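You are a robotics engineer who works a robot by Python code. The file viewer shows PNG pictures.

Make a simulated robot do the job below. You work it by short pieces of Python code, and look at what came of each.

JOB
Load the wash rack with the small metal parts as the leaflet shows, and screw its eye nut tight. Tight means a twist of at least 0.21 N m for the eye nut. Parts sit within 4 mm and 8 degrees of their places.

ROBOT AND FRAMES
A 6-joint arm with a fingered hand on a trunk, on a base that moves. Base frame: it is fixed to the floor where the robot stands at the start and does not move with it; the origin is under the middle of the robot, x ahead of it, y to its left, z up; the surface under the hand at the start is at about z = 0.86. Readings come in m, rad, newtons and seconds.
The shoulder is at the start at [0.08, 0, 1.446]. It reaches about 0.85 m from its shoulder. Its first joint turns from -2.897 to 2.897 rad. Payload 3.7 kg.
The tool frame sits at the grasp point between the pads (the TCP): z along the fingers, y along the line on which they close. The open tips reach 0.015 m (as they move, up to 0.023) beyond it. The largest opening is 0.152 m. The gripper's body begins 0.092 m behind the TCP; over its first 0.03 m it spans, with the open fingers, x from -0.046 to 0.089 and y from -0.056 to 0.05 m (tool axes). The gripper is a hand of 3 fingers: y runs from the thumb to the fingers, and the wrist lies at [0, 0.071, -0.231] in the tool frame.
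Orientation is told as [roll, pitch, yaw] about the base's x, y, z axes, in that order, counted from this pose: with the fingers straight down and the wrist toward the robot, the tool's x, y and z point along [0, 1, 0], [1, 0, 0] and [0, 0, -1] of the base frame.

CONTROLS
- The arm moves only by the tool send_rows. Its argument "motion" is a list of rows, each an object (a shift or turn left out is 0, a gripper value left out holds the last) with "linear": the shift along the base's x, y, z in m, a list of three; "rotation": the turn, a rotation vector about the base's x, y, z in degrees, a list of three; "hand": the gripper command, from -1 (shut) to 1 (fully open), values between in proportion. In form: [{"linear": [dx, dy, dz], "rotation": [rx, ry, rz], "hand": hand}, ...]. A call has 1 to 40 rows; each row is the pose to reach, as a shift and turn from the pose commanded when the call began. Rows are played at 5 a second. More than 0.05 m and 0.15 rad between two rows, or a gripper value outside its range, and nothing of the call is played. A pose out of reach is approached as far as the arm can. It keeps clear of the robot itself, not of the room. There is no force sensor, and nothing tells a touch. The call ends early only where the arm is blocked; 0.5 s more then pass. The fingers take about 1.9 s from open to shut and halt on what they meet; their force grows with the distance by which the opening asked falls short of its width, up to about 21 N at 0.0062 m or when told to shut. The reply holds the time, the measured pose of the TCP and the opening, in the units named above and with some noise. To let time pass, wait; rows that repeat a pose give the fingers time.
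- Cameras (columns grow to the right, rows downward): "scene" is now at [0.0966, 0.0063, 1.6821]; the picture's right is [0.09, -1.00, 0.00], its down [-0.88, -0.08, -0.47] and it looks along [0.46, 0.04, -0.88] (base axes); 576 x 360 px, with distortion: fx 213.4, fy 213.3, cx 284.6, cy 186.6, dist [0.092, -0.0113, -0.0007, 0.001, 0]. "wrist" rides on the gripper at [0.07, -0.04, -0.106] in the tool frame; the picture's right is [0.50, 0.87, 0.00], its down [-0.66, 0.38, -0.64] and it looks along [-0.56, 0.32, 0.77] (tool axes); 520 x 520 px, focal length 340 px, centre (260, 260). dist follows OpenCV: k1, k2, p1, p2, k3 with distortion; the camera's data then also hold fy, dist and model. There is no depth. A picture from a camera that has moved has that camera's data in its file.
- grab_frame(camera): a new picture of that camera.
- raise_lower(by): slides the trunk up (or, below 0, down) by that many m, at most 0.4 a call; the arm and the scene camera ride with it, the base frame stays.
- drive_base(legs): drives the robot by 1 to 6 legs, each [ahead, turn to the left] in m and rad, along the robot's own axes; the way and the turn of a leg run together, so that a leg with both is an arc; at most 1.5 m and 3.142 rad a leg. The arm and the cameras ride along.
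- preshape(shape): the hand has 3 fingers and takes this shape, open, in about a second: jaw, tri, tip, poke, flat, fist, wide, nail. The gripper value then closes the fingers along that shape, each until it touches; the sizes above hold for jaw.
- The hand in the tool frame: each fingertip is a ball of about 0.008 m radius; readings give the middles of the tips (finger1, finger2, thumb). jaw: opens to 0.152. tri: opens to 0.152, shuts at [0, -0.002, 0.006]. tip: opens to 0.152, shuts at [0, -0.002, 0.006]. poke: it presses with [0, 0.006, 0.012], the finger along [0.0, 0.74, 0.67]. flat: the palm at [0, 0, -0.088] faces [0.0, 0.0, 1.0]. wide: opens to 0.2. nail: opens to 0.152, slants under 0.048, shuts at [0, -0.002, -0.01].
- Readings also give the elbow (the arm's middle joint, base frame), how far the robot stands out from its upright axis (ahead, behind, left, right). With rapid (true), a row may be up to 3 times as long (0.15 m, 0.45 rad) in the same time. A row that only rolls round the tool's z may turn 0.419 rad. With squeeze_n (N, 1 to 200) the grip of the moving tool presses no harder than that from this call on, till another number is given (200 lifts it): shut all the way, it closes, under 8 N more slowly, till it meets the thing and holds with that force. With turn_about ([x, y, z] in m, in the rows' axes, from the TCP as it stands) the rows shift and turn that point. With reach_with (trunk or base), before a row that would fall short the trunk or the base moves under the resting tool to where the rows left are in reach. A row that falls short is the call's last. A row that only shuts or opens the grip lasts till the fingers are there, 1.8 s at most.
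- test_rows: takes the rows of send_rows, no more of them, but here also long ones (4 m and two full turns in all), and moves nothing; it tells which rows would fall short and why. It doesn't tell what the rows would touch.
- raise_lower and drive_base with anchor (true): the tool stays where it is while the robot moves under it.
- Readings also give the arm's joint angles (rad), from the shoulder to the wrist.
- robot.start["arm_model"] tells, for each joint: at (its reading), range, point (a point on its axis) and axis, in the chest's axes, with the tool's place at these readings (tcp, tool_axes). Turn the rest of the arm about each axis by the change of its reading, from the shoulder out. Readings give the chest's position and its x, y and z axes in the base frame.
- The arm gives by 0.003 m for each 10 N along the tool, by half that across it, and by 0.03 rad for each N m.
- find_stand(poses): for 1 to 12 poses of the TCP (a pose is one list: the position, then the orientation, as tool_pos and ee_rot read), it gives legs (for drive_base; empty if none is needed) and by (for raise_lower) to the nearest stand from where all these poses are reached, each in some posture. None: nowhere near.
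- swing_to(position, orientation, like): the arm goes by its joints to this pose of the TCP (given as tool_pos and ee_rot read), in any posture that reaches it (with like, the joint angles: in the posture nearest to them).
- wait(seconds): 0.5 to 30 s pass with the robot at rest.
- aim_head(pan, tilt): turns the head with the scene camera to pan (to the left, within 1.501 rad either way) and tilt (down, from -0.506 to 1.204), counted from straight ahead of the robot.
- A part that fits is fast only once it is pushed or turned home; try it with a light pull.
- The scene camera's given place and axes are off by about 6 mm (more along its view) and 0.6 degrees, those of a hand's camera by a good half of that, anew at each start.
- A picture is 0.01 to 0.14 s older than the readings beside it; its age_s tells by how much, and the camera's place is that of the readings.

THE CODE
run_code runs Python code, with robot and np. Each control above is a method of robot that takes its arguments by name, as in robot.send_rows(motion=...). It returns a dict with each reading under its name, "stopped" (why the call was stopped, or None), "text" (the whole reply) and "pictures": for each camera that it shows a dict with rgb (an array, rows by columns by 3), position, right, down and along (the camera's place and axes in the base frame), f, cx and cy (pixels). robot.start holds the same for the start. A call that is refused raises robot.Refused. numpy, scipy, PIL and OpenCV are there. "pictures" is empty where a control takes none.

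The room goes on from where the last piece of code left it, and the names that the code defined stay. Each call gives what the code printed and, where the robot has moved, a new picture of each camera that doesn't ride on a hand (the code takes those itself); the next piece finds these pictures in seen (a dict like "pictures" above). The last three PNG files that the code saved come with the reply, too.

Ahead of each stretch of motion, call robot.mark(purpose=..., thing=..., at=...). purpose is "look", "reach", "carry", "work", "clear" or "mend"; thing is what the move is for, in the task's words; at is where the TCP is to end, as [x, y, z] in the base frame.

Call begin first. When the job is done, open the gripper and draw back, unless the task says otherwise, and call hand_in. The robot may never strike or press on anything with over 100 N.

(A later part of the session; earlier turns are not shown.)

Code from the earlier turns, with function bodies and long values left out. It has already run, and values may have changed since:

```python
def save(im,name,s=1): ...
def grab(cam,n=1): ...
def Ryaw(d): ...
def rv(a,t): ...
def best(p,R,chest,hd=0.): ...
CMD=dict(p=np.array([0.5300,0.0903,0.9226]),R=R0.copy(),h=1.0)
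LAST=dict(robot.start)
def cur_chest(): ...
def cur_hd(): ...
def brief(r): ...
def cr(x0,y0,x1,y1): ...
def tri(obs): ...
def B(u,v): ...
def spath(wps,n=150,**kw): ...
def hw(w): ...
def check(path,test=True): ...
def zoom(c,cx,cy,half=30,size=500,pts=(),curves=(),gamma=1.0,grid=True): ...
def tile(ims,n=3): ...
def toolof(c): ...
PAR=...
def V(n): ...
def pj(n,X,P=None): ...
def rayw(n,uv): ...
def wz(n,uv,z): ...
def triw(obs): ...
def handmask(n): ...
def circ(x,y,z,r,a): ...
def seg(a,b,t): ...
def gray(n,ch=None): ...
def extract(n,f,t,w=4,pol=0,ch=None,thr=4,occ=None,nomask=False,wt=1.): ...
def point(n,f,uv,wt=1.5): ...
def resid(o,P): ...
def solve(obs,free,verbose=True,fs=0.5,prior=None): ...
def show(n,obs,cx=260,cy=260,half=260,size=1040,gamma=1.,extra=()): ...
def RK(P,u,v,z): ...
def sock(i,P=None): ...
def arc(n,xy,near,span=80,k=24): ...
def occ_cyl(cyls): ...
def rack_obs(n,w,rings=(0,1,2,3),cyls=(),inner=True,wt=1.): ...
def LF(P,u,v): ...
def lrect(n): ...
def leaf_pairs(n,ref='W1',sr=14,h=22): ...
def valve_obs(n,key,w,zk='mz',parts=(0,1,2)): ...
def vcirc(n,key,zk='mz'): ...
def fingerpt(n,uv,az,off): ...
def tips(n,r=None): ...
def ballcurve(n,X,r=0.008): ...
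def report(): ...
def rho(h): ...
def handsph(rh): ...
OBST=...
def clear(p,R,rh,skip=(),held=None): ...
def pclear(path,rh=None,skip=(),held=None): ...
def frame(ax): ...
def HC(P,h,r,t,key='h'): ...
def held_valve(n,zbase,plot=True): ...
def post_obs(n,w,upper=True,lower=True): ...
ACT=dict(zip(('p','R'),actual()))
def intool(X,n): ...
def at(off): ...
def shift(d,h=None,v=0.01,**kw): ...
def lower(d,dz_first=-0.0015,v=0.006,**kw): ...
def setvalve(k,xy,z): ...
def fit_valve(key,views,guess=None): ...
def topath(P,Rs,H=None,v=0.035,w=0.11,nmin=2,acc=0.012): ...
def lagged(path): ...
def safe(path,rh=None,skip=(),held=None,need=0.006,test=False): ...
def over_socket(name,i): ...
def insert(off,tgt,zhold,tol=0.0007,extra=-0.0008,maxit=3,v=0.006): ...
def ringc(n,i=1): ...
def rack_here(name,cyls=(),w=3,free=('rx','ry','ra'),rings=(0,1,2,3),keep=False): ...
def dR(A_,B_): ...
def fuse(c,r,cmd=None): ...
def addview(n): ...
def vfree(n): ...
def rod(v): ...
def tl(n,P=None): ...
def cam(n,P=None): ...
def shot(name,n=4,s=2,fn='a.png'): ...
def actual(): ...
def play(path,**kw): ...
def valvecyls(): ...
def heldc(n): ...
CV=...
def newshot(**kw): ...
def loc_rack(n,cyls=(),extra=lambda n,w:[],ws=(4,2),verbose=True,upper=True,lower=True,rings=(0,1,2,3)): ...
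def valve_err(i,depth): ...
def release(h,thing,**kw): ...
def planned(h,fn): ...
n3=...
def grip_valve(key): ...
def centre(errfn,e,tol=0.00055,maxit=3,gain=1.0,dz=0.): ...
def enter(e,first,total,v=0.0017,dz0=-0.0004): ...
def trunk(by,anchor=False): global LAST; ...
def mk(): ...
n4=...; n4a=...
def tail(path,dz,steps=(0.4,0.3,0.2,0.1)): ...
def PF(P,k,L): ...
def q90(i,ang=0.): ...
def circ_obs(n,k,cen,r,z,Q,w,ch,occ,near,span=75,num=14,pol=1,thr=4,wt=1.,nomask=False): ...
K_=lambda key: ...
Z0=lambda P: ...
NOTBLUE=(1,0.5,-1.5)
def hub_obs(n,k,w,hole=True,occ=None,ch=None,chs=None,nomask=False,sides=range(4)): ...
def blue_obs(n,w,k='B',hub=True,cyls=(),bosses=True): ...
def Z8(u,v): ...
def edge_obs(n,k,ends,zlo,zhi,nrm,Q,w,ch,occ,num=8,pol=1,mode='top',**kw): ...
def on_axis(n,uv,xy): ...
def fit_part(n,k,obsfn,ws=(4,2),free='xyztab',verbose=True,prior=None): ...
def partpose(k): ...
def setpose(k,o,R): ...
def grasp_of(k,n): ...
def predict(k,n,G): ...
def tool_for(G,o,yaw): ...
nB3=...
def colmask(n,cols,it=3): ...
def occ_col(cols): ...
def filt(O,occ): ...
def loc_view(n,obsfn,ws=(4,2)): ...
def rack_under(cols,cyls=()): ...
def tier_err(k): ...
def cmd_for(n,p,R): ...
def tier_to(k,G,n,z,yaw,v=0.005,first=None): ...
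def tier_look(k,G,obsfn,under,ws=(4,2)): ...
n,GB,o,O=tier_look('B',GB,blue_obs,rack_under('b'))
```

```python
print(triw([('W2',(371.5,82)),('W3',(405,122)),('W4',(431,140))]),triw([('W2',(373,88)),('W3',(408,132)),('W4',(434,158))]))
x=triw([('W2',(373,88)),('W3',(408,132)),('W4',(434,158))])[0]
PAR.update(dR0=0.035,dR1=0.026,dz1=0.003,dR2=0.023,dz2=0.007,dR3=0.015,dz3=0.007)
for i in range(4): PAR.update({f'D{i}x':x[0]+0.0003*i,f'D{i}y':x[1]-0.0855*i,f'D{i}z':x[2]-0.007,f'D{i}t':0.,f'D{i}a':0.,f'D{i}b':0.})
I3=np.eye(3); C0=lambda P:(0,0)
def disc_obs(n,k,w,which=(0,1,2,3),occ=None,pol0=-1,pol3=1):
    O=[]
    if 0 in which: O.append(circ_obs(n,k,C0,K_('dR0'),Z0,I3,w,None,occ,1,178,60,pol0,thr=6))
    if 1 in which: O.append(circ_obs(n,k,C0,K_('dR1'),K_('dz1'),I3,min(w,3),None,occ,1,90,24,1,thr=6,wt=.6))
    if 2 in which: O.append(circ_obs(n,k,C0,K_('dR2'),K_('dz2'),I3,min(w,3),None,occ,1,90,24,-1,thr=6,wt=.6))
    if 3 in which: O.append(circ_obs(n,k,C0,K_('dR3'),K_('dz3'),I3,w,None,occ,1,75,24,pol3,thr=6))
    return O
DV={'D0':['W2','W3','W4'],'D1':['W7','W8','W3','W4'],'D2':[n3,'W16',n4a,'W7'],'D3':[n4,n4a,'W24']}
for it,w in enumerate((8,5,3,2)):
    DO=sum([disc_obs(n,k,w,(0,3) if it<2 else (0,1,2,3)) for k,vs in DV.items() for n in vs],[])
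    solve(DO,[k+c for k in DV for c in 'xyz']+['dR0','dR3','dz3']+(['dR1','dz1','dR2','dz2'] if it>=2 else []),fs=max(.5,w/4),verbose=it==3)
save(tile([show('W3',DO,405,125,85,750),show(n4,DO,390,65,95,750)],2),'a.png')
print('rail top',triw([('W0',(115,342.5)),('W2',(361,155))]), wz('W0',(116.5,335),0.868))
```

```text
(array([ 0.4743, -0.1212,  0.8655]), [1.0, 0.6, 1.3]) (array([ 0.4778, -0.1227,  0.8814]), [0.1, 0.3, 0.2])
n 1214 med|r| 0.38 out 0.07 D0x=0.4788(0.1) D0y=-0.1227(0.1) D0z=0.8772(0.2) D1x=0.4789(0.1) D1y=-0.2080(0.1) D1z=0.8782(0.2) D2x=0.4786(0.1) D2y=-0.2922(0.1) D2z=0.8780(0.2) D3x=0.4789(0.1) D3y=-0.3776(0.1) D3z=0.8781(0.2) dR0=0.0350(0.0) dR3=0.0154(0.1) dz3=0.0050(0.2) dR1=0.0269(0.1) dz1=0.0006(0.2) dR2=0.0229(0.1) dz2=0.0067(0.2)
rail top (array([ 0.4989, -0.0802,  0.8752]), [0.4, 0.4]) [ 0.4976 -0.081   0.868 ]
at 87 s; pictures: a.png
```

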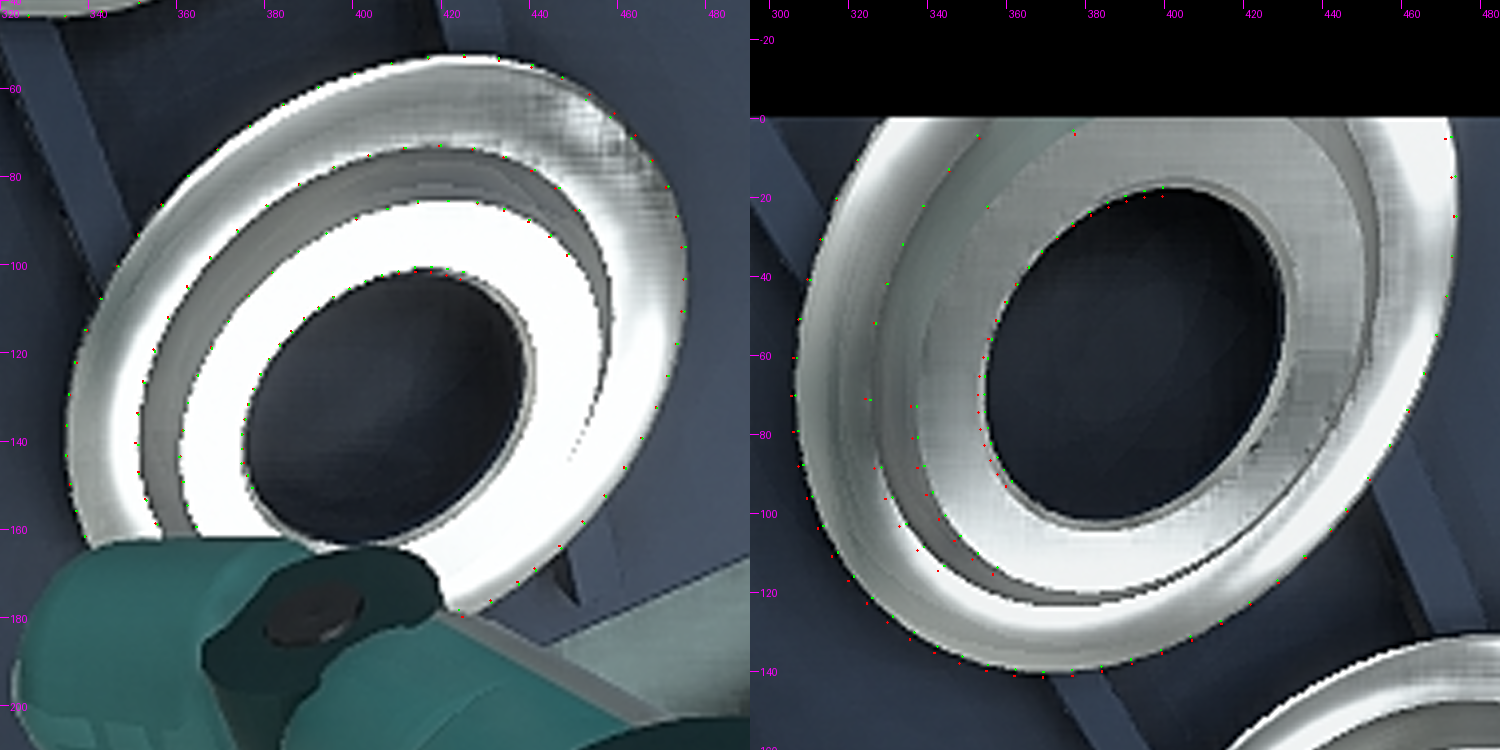

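```python
print('rails',[wz('W2',uv,0.876).round(4).tolist() for uv in((303,18),(313,15),(379,3),(389,2))])
def bossxy(i): return RK(PAR,*(q90(i)@[PAR['Bbr'],0,0])[:2],0)[:2]
PAR['Bseat']=PAR['z1']
L=[(PAR['rx'],PAR['ry'],0.0165,0.92,0.9585)]
for i in range(4):
    L.append((*bossxy(i),0.014,0.924,0.9445))
    for u,v,r in((0.083,0,0.011),(0.056,0.03,0.007),(0.056,-0.03,0.007),(0.03,0,0.01)): L.append((*RK(PAR,*(q90(i)@[u,v,0])[:2],0)[:2],r,0.924,0.927))
OBST['blue']=L
def rho(h): return float(np.interp(h,[-1,-0.45,0.158,0.645,1],[0.008,0.0287,0.051,0.068,0.084]))
g=CMD['p'].copy(); d3=np.array([PAR['D3x'],PAR['D3y']]); HD=0.158
def mk():
    path=spath([(g+[0,0,0.05],Ryaw(155),-0.42),(g+[0,-0.002,0.088],Ryaw(154),-0.42),(np.array([0.468,-0.03,1.055]),Ryaw(143),-0.35),(np.array([0.476,-0.22,1.01]),Ryaw(112),0.),(np.r_[d3-[0,0.0007],0.972],Ryaw(90),HD)])
    return path,safe(path,skip=('blue',))
path,ok=planned(-0.42,mk); print([best(np.r_[d3,0.883],Ryaw(90),cur_chest()+[0,0,d])[1] for d in(-0.05,-0.06,-0.07)])
if ok:
    release(-0.42,'blue tier of the wash rack')
    robot.mark(purpose='reach',thing='first disc (small metal part)',at=[*map(float,d3),0.884])
    play(path); nDa=newshot(fn='b.png'); trunk(-0.06); nD=newshot(fn='a.png')
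    S5=grab('scene',8); save(zoom(S5,285,200,35,700),'c.png')
```

```text
rails [[0.5006, -0.178, 0.876], [0.495, -0.1764, 0.876], [0.46, -0.1624, 0.876], [0.4549, -0.16, 0.876]]
rows 20 min margin 0.35 max dq 0.16
clear mm {'post': (11, 1)}
clear mm {'post': (11, 1)}
[np.float64(0.3445574581091798), np.float64(0.4178713679230903), np.float64(0.4807483043880657)]
t=87.8 stop=None pos=[0.4646, 0.0477, 0.956] rot=[-0.3, -1.0, 155.4] w=0.0441 q=[-0.227, 0.108, 0.0, 1.777, -0.405, -1.332, -2.498] chest=[-0.0007, 0.0003, 1.4758] err_mm [ 0.2  1.3 -0.2]
   fused [0.4641 0.0472 0.9569] err [-0.3  0.9  0.7] rot [0.16 0.06 0.21]
t=92.2 stop=None pos=[0.4786, -0.3761, 0.9717] rot=[0.1, -0.1, 90.2] w=0.0866 q=[0.654, 0.67, 0.0, 0.927, -0.579, -1.19, -2.121] chest=[-0.0008, 0.0002, 1.4758] err_mm [-0.3  2.2 -0.3]
   fused [ 0.4784 -0.3765  0.9721] err [-0.5  1.8  0.1] rot [0.11 0.   0.19]
t=93.5 stop=None pos=[0.4793, -0.3754, 0.9111] rot=[0.1, 0.0, 90.2] w=0.0866 q=[0.653, 0.672, 0.0, 0.915, -0.583, -1.182, -2.114] chest=[-0.0002, -0.0, 1.4185] 
   fused [ 0.4791 -0.3764  0.9115] err [ 0.2  1.9 -3.2] rot [ 0.03 -0.    0.21]
at 93 s; pictures: scene, b.png, a.png, c.png
```

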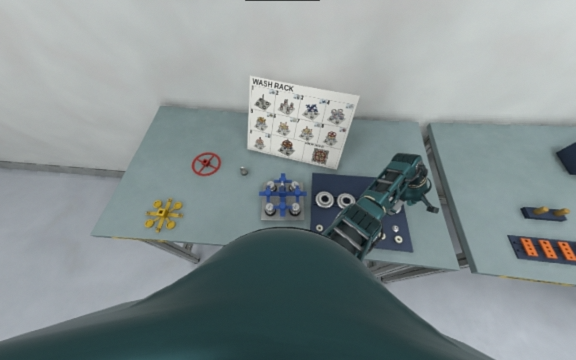

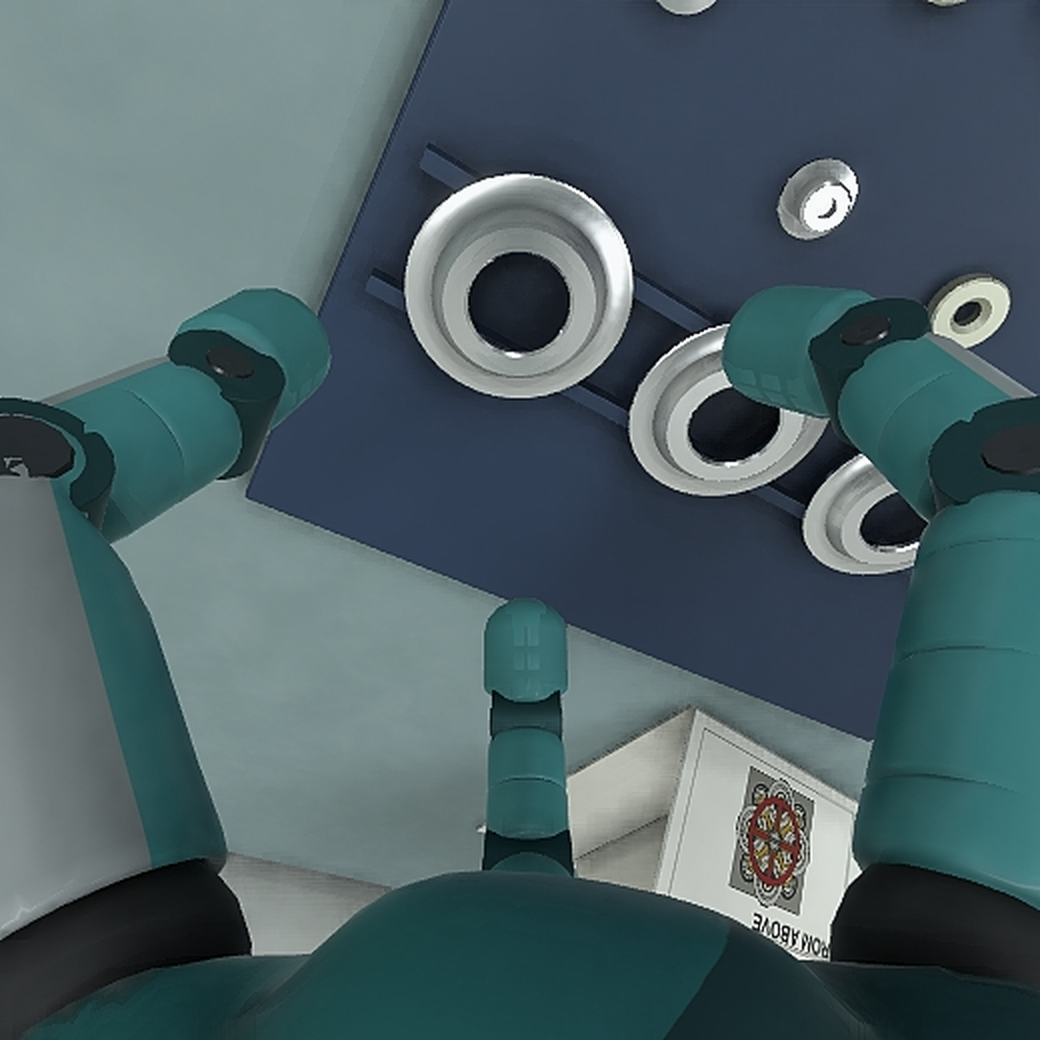

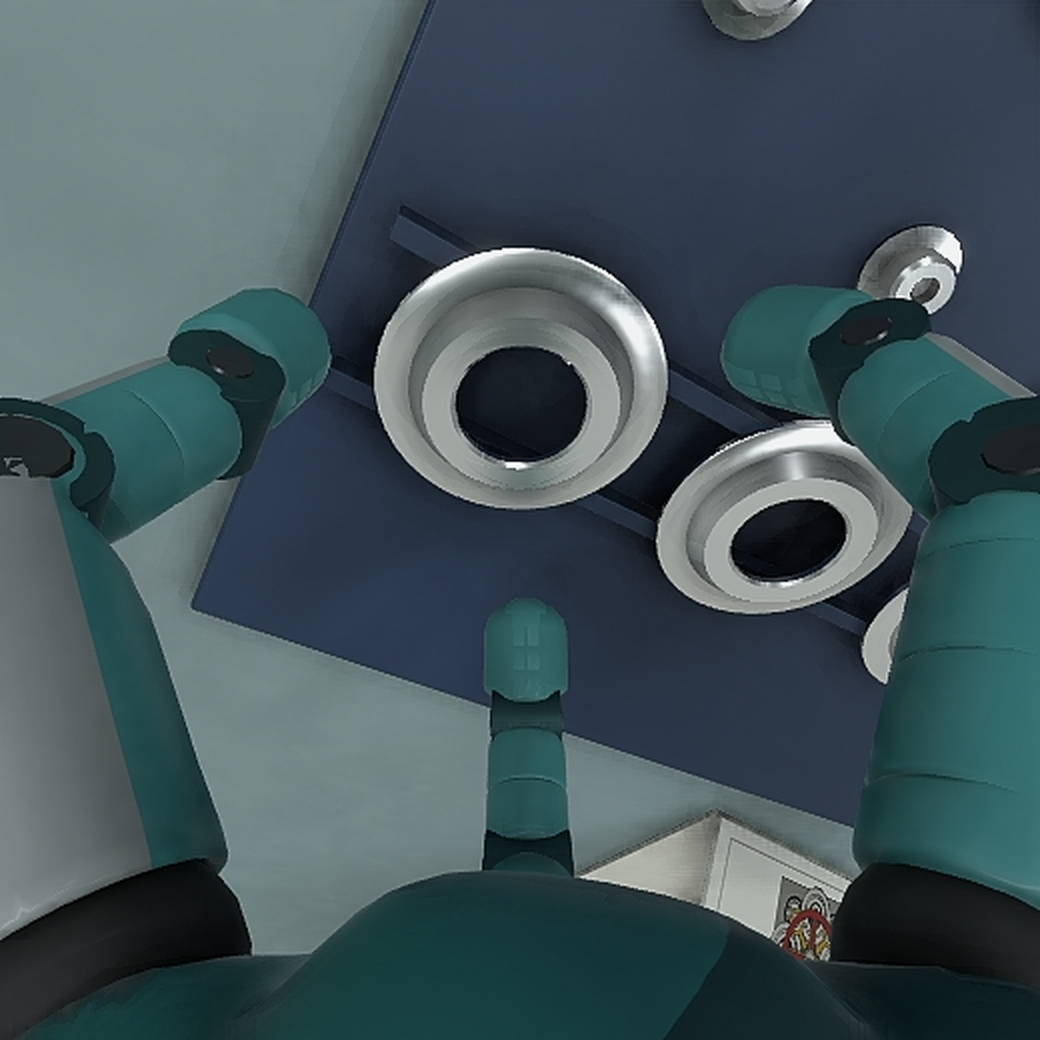

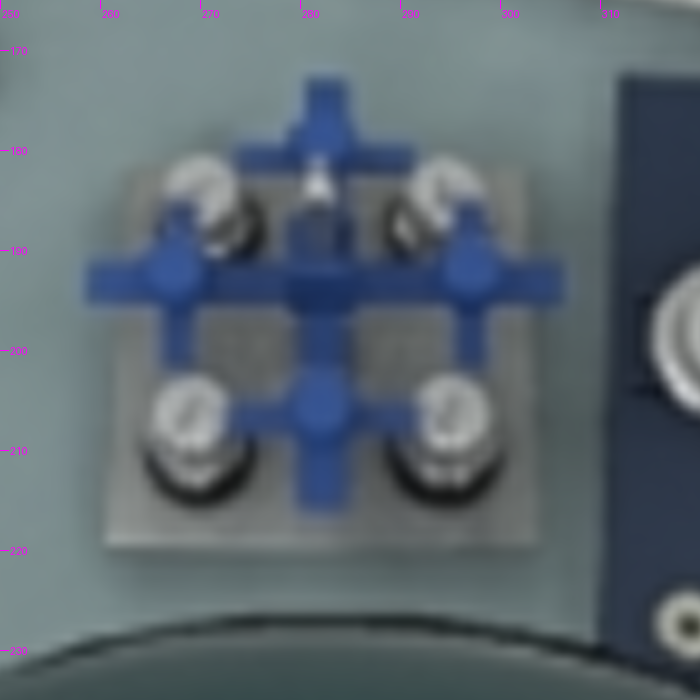

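```python
CMD['p']=CMD['p']+[0,0.001,-0.0025]; V(nD)['cmd']['p']=CMD['p'].copy(); addview(nD)
def trunk(by,anchor=False):
    global LAST
    r=robot.raise_lower(by=by,**(dict(anchor=True) if anchor else {})); LAST=r
    if not anchor: CMD['p']=CMD['p']+[0,0,by]
    p,R=actual(); ACT.update(p=p,R=R); print(brief(r),'\n   fused',p,'err',((p-CMD['p'])*1e3).round(1),'rot',np.degrees(dR(R,CMD['R'])).round(2)); return r
DV['D3']+=[nD,nDa]; DV['D2']+=[nD,nDa]; DV['D1']+=[nDa]
vs=sorted(set(sum(DV.values(),[]))-set(CV))
for w in(3,2):
    DO=sum([disc_obs(n,k,w) for k,v_ in DV.items() for n in v_],[])
    solve(DO,[k+c for k in DV for c in 'xyz']+['dR0','dR3','dz3','dR1','dz1','dR2','dz2']+sum([vfree(n) for n in vs],[]),verbose=False)
print({k:round(PAR[k],4) for k in [k+c for k in DV for c in 'xyz']+['dR0','dR3','dz3','dR1','dz1','dR2','dz2']}); print((tl(nD)[0]-CMD['p'])*1e3)
print('mat corner',triw([(nDa,(123.5,248.3)),(nD,(96,303.7)),(n4a,(143,115.5)),(n4,(116.5,148))]))
save(show(nD,DO,261,190,100,900),'b.png')
def grip_disc(k,n,dz=0.0065):
    g=np.array([PAR[k+'x'],PAR[k+'y'],0.878+dz]); e=tl(n)[0]-CMD['p']
    play(spath([(g-e*0.8-[0,0,0.0003],CMD['R'],hw(0.084))],v=0.013)); print('off mm',(ACT['p']-g)*1e3)
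    if np.linalg.norm((ACT['p']-g)[:2])<0.003 and abs(ACT['p'][2]-g[2])<0.002:
        r=play([(CMD['p'],CMD['R'],-1)],squeeze_n=8); print(r['fingertips']); return newshot(fn='a.png')
nD2=grip_disc('D3',nD)
```

```text
{'D0x': 0.4788, 'D0y': -0.1227, 'D0z': 0.8771, 'D1x': 0.4789, 'D1y': -0.208, 'D1z': 0.8782, 'D2x': 0.4787, 'D2y': -0.2928, 'D2z': 0.8782, 'D3x': 0.4785, 'D3y': -0.3777, 'D3z': 0.878, 'dR0': 0.035, 'dR3': 0.0155, 'dz3': 0.0053, 'dR1': 0.0269, 'dz1': 0.0006, 'dR2': 0.023, 'dz2': 0.0068}
[ 0.1447  1.0155 -0.4074]
mat corner (array([ 0.6074, -0.4292,  0.8676]), [0.6, 0.2, 0.5, 0.3])
t=94.5 stop=None pos=[0.4815, -0.3774, 0.884] rot=[0.1, 0.0, 90.2] w=0.0851 q=[0.654, 0.7, 0.0, 0.754, -0.618, -1.07, -2.032] chest=[-0.0, -0.0001, 1.4185] err_mm [ 3.1  1.1 -0.5]
   fused [ 0.4793 -0.3773  0.8846] err [0.9 1.2 0. ] rot [ 0.01 -0.01  0.24]
off mm [0.7358 0.4135 0.0519]
t=95.8 stop=None pos=[0.4812, -0.3772, 0.8839] rot=[0.1, -0.1, 90.2] w=0.0649 q=[0.654, 0.7, 0.0, 0.754, -0.618, -1.072, -2.033] chest=[-0.0001, -0.0001, 1.4185] err_mm [ 2.8  1.3 -0.6]
   fused [ 0.479  -0.3772  0.8845] err [ 0.6  1.4 -0. ] rot [0.07 0.04 0.24]
[[0.0354, 0.0212, 0.0062], [-0.0363, 0.0211, 0.0059], [-0.0001, -0.0403, 0.006]]
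at 96 s; pictures: scene, b.png, a.png
```

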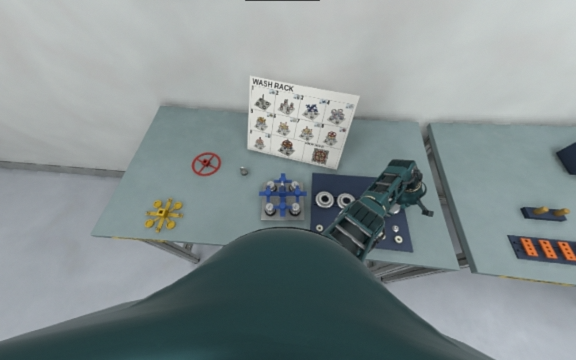

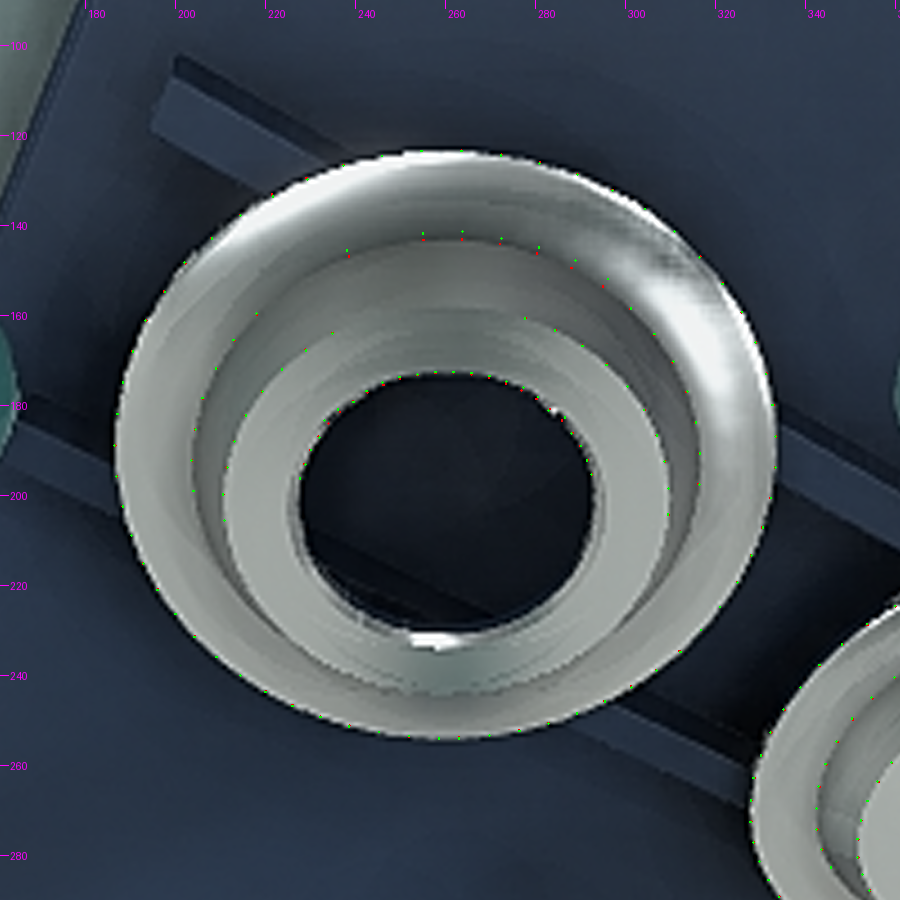

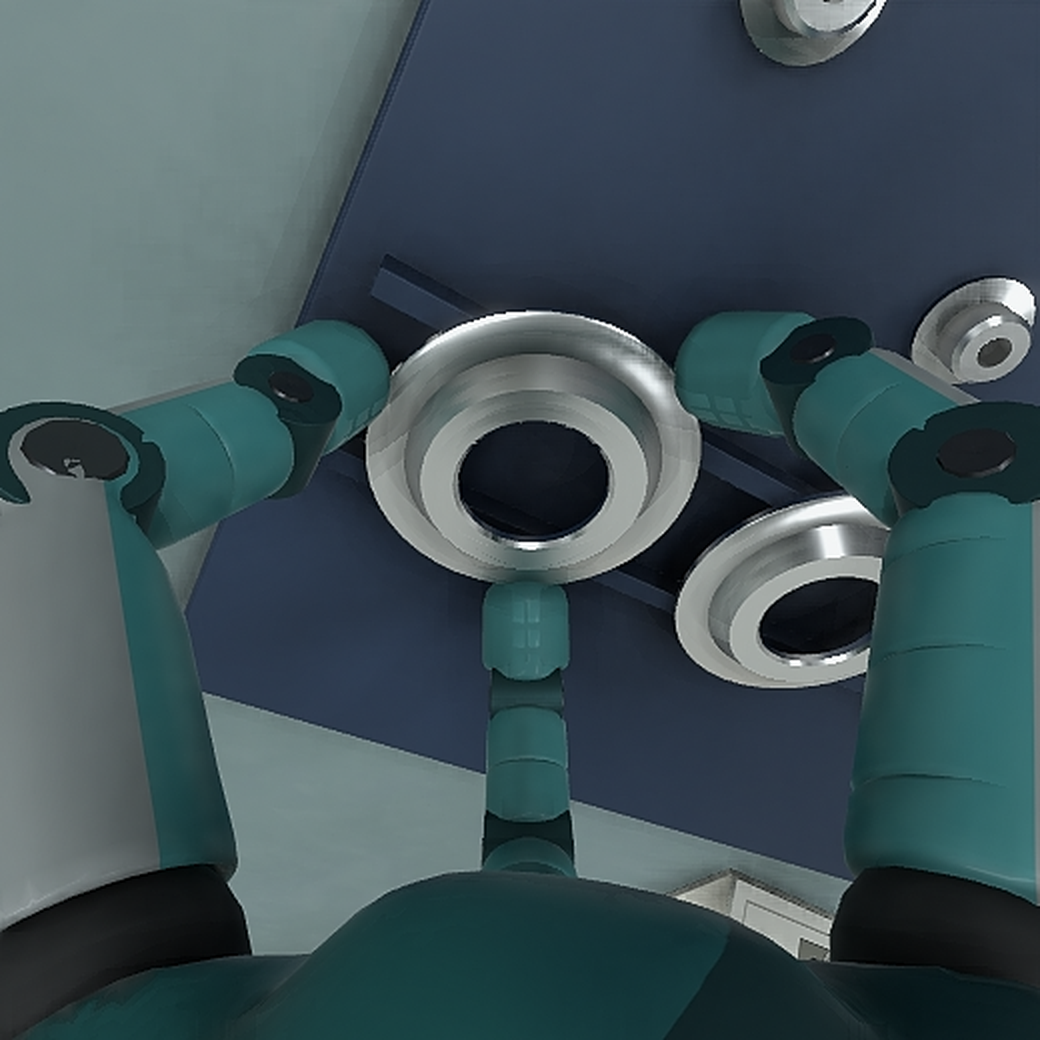

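```python
def copypart(src,dst):
    for c in 'xyztab': PAR[dst+c]=PAR[src+c]
copypart('D3','H'); hd_obs=lambda n,w:disc_obs(n,'H',w)
O=fit_part(nD2,'H',hd_obs,ws=(6,3,2),free='xyzab'); GD=grasp_of('H',nD2); print(GD[0],np.degrees([PAR['Ha'],PAR['Hb']]))
save(show(nD2,O,265,225,110,900,extra=[np.vstack([ballcurve(nD2,X) for X in tips(nD2)])]),'a.png')
for i in range(4):
    b=bossxy(i); print(i,b,[(y,round(clear(np.r_[b,0.936],Ryaw(y),0.049)['post']*1e3),round(float(min(best(np.r_[b,z],Ryaw(y),cur_chest())[1] for z in(0.936,0.97))),2)) for y in range(80,185,10)])
```

```text
n 111 med|r| 0.13 out 0.05 Hx=0.4788(0.1) Hy=-0.3757(0.1) Hz=0.8784(0.2) Ha=-0.0007(4.2) Hb=-0.0008(4.5)
[0.0002 0.0015 0.0061] [-0.0426 -0.045 ]
0 [0.5202 0.0506] [(80, 10, -0.1), (90, 6, -0.01), (100, -1, 0.08), (110, -7, 0.16), (120, -16, 0.25), (130, -16, 0.34), (140, -7, 0.41), (150, -1, 0.48), (160, 6, 0.33), (170, 10, 0.16), (180, 10, -0.02)]
1 [0.4594 0.1015] [(80, -7, -0.26), (90, -16, -0.17), (100, -16, -0.08), (110, -7, 0.01), (120, -1, 0.1), (130, 6, 0.19), (140, 10, 0.28), (150, 10, 0.36), (160, 10, 0.43), (170, 10, 0.3), (180, 6, 0.13)]
2 [0.4085 0.0408] [(80, -7, -0.28), (90, -1, -0.18), (100, 6, -0.09), (110, 10, 0.01), (120, 10, 0.1), (130, 10, 0.19), (140, 10, 0.28), (150, 6, 0.36), (160, -1, 0.33), (170, -7, 0.16), (180, -16, -0.01)]
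3 [ 0.4692 -0.0102] [(80, 10, -0.12), (90, 10, -0.03), (100, 10, 0.06), (110, 10, 0.16), (120, 6, 0.24), (130, -1, 0.33), (140, -7, 0.4), (150, -16, 0.35), (160, -16, 0.19), (170, -7, 0.01), (180, -1, -0.11)]
at 96 s; pictures: a.png
```

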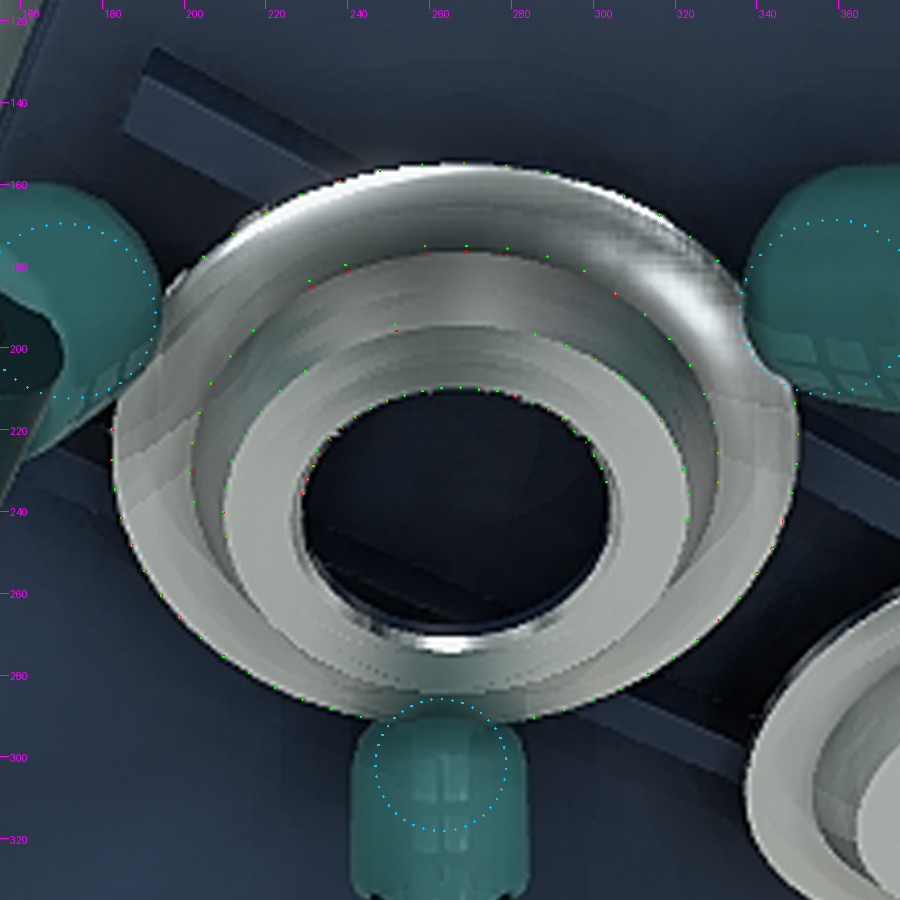

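```python
HELDD=np.array([[0.033*np.cos(a),0.033*np.sin(a),0.006,0.002] for a in np.linspace(0,2*np.pi,24,endpoint=False)])
PAR.update(Bx=PAR['rx'],By=PAR['ry'],Bz=PAR['z1'],Bt=PAR['ra'],Ba=0.,Bb=0.)
def disc_pose(i,yaw,zrim):
    R=Ryaw(yaw); return np.r_[bossxy(i),zrim]-R@GD[0]-[0.0002,0.0003,0],rv([0,0,1],np.radians(-0.2))@R
pe,Re=disc_pose(0,168,0.943); g=CMD['p']
path=tail(spath([(g+[0,0,0.022],Ryaw(90),-1),(np.array([0.53,-0.2,0.955]),Ryaw(122),-1),(np.array([0.556,-0.03,0.972]),Ryaw(157),-1),(np.r_[pe[:2]+[0.016,-0.006],0.968],Re,-1),(pe+[0,0,0.008],Re,-1)]),0.008,(0.4,0.35,0.25))
if safe(path,0.042,held=HELDD,need=0.004):
    robot.mark(purpose='carry',thing='first disc (small metal part)',at=[*map(float,pe[:2]),0.935])
    play(path); n=newshot(fn='a.png')
```

```text
rows 22 min margin 0.18 max dq 0.12
clear mm {'post': (14, 18), 'v0': (17, 21), 'v3': (22, 21), 'blue': (6, 18)}
clear mm {'post': (14, 23), 'v0': (17, 23), 'v3': (22, 23), 'blue': (6, 23)}
t=100.5 stop=None pos=[0.5214, 0.0505, 0.9473] rot=[0.1, -0.2, 167.9] w=0.0642 q=[-0.176, 0.278, 0.0, 1.73, -0.251, -1.356, -2.784] chest=[-0.0001, -0.0, 1.4185] err_mm [-0.   0.3 -1.8]
   fused [0.5218 0.0507 0.9482] err [ 0.4  0.6 -0.9] rot [-0.03  0.16  0.09]
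at 101 s; pictures: scene, a.png
```

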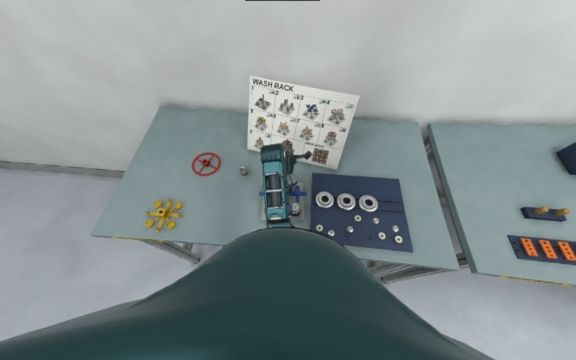

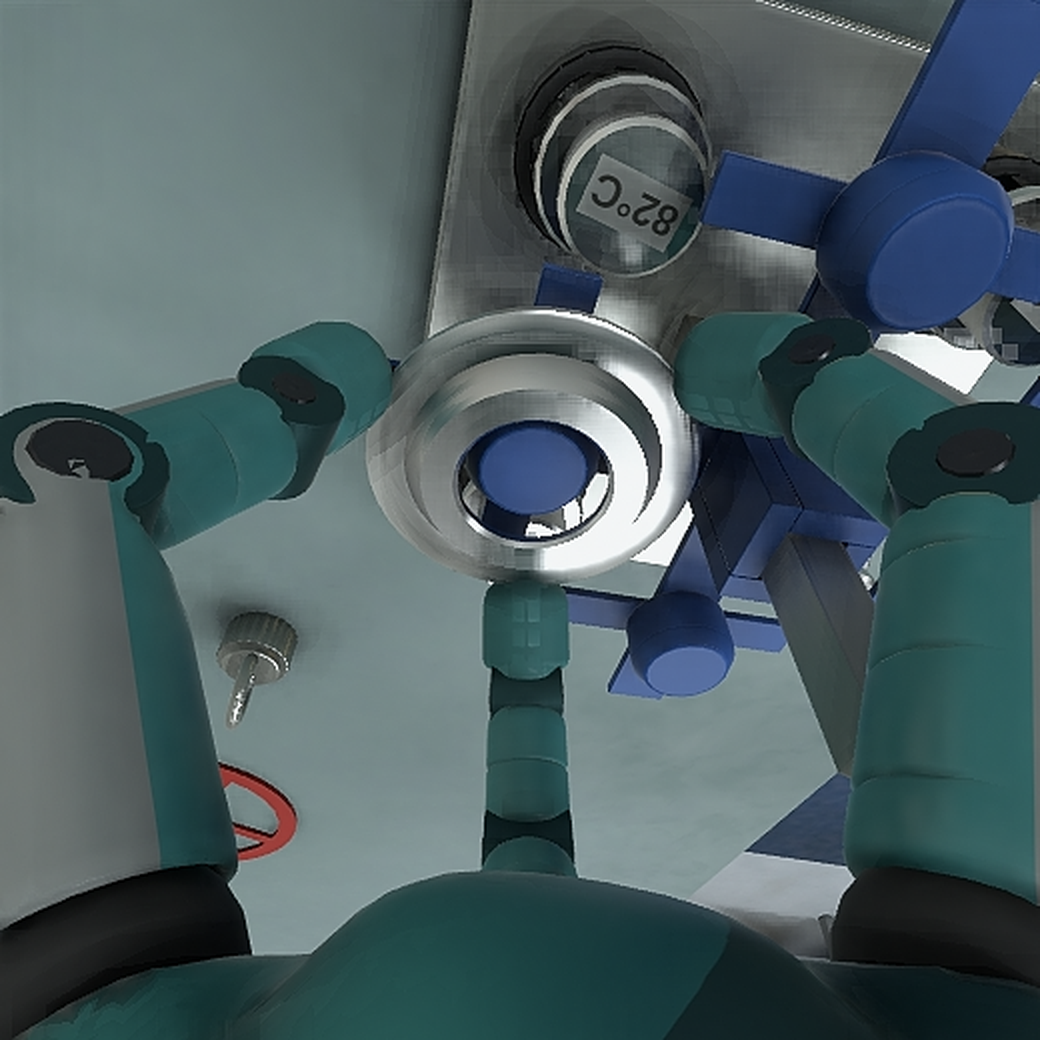

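```python
def occ_disc(k):
    def occ(n,X):
        o=cam(n)[0]; c=partpose(k)[0]; bad=np.zeros(len(X),bool); inh=np.ones(len(X),bool)
        for dz,r in((-0.001,0.0365),(0.007,0.0245)):
            t=(c[2]+dz-X[:,2])/(o[2]-X[:,2]); q=X+t[:,None]*(o-X); bad|=np.hypot(q[:,0]-c[0],q[:,1]-c[1])<r
        for dz in(0.004,0.007):
            t=(c[2]+dz-X[:,2])/(o[2]-X[:,2]); q=X+t[:,None]*(o-X); inh&=np.hypot(q[:,0]-c[0],q[:,1]-c[1])<0.0138
        return bad&~inh&(X[:,2]<c[2]+0.007)
    return occ
PLACED=[]
def postc(): return [(PAR['rx'],PAR['ry'],0.0095,0.92,1.02)]
def disc_err(n,i,G):
    predict('H',n,G)
    O1=fit_part(n,'H',lambda n,w:disc_obs(n,'H',w,pol0=0,pol3=0),ws=(4,2),free='xyzab',verbose=False,prior=dict(Hz=(PAR['Hz'],0.0006),Ha=(PAR['Ha'],0.02),Hb=(PAR['Hb'],0.02)))
    G2=grasp_of('H',n); old={c:PAR['B'+c] for c in 'xyztab'}
    def ob(n,w):
        O=blue_obs(n,w,hub=False,cyls=postc())
        O.append(circ_obs(n,'B',lambda P:(P['Bbr'],0),K_('Bbt'),K_('Bbh'),q90(i),w,NOTBLUE,None,0,70,20,1,wt=1.5))
        for k in['H']+PLACED: filt(O,occ_disc(k))
        return O
    O2=fit_part(n,'B',ob,ws=(6,3,2),prior=dict(Bx=(PAR['rx'],.0006),By=(PAR['ry'],.0006),Bz=(PAR['z1'],.0004),Ba=(0,.012),Bb=(0,.012)))
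    b=PF(PAR,'B',np.array([[PAR['Bbr'],0,0.012]])@q90(i).T)[0]; h=PF(PAR,'H',[[0,0,0.005]])[0]; seat=PF(PAR,'B',np.array([[PAR['Bbr'],0,PAR['Bat']+0.002]])@q90(i).T)[0]
    e=np.r_[(h-b)[:2],PAR['Hz']-seat[2]]; print('hole-boss mm',(e*1e3).round(2),'disc tilt',np.degrees([PAR['Ha'],PAR['Hb']]).round(1),'slip',((G2[0]-G[0])*1e3).round(1),'blue yaw',np.degrees(PAR['Bt']-PAR['ra']).round(2))
    return e,G2,O1+O2
e,GD,O=disc_err(n,0,GD); save(show(n,O,330,200,190,1000),'b.png')
if np.linalg.norm(e[:2])<0.003:
    z0=ACT['p'][2]; lower([-e[0],-e[1],-(e[2]-0.001)],dz_first=-0.002,v=0.0035); print('went',(z0-ACT['p'][2])*1e3)
    n=newshot(); e,GD,O=disc_err(n,0,GD); save(show(n,O,330,200,190,1000),'a.png')
```

```text
n 109 med|r| 0.32 out 0.06 Bx=0.4651(0.1) By=0.0449(0.1) Bz=0.9246(0.2) Bt=0.0901(1.7) Ba=-0.0023(2.2) Bb=-0.0069(3.1)
hole-boss mm [-0.46  0.8  12.08] disc tilt [-0.1  0.1] slip [ 0.1 -0.1  0.1] blue yaw 0.14
t=101.8 stop=None pos=[0.5213, 0.0518, 0.9385] rot=[0.1, -0.1, 167.9] w=0.0642 q=[-0.178, 0.269, 0.0, 1.703, -0.255, -1.321, -2.773] chest=[-0.0002, -0.0, 1.4185] err_mm [-0.6  2.4  0.5]
   fused [0.5215 0.0516 0.9379] err [-0.4  2.2 -0.1] rot [-0.03  0.09  0.08]
went 10.32266189951625
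n 101 med|r| 0.33 out 0.09 Bx=0.4646(0.1) By=0.0448(0.1) Bz=0.9245(0.2) Bt=0.0939(1.7) Ba=-0.0005(2.2) Bb=-0.0046(3.0)
hole-boss mm [-0.24  1.6   1.85] disc tilt [0.2 0.1] slip [-0.1  0.   0.2] blue yaw 0.36
at 102 s; pictures: scene, b.png, a.png
```

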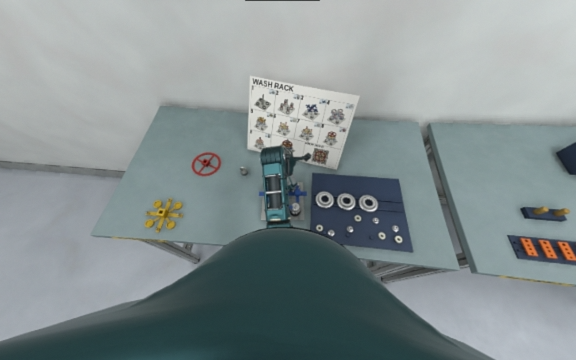

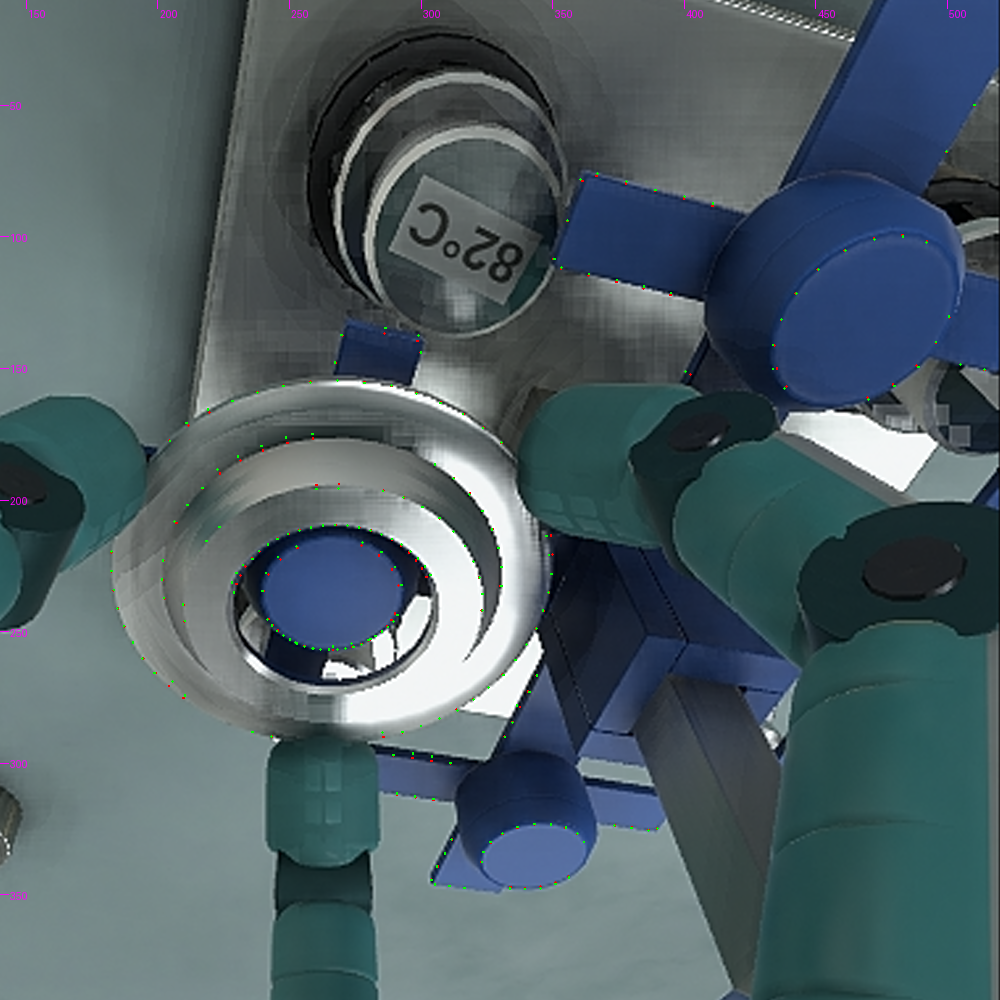

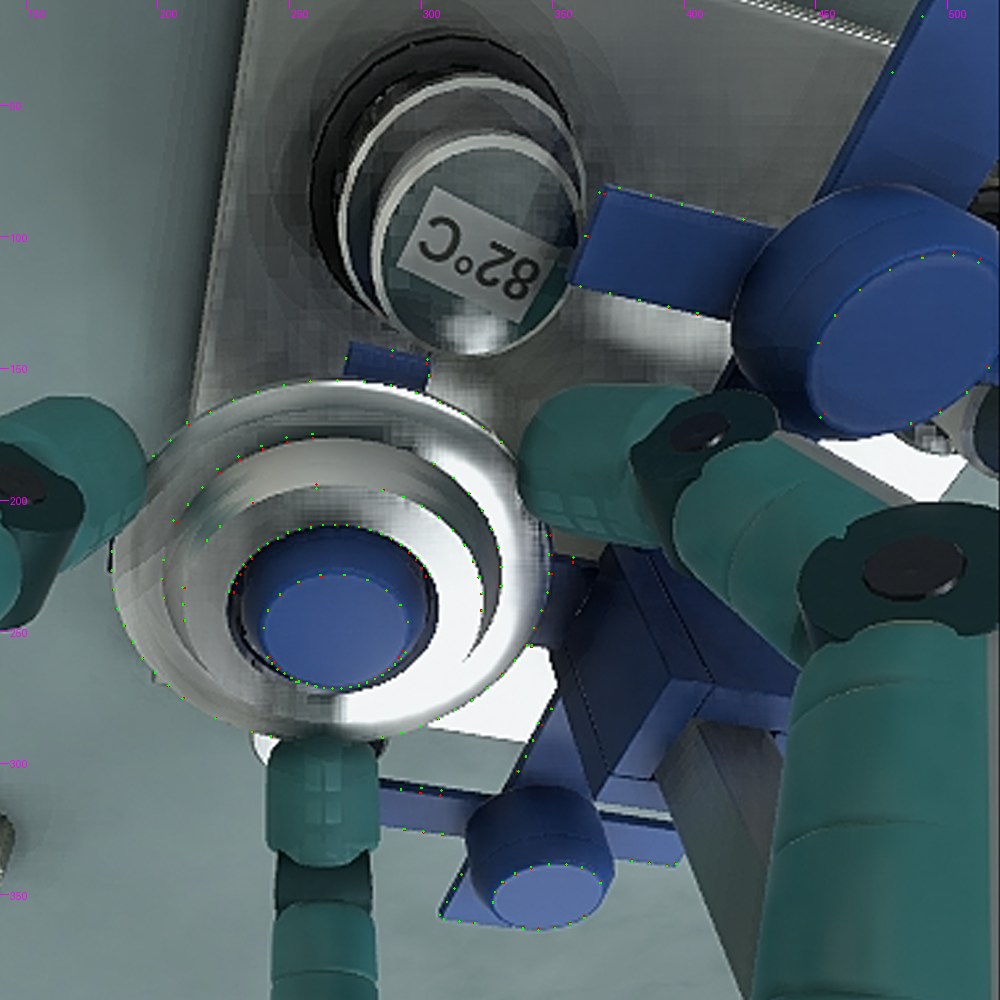

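```python
HR=hw(0.080)
def check_disc(i,G):
    n=newshot(); predict('H',n,G); k=f'P{i}'; copypart('H',k); PAR[k+'z']=0.929; PAR[k+'x'],PAR[k+'y']=PF(PAR,'B',np.array([[PAR['Bbr'],0,0]])@q90(i).T)[0][:2]
    O=fit_part(n,k,lambda n,w:disc_obs(n,k,w,pol0=0,pol3=0),ws=(5,3,2),free='xyzab',verbose=False)
    c=partpose(k)[0]; print(k,'centre-nominal mm',((c[:2]-bossxy(i))*1e3).round(1),'z',c[2].round(4),'tilt',np.degrees([PAR[k+'a'],PAR[k+'b']]).round(1))
    if k not in PLACED: PLACED.append(k)
    OBST[k]=[(c[0],c[1],0.035,0.927,0.93),(c[0],c[1],0.026,0.927,0.936)]
    return show(n,O,280,220,130,900)
release(HR,'first disc (small metal part)'); save(check_disc(0,GD),'a.png')
```

```text
t=102.9 stop=None pos=[0.5211, 0.0518, 0.9381] rot=[0.1, -0.1, 167.9] w=0.0788 q=[-0.178, 0.269, 0.0, 1.702, -0.255, -1.321, -2.773] chest=[-0.0001, -0.0, 1.4185] err_mm [-0.8  2.4  0.1]
   fused [0.5213 0.0516 0.9376] err [-0.5  2.2 -0.4] rot [-0.03  0.14  0.08]
P0 centre-nominal mm [0.2 1. ] z 0.9297 tilt [ 0.4 -0. ]
at 103 s; pictures: scene, a.png
```

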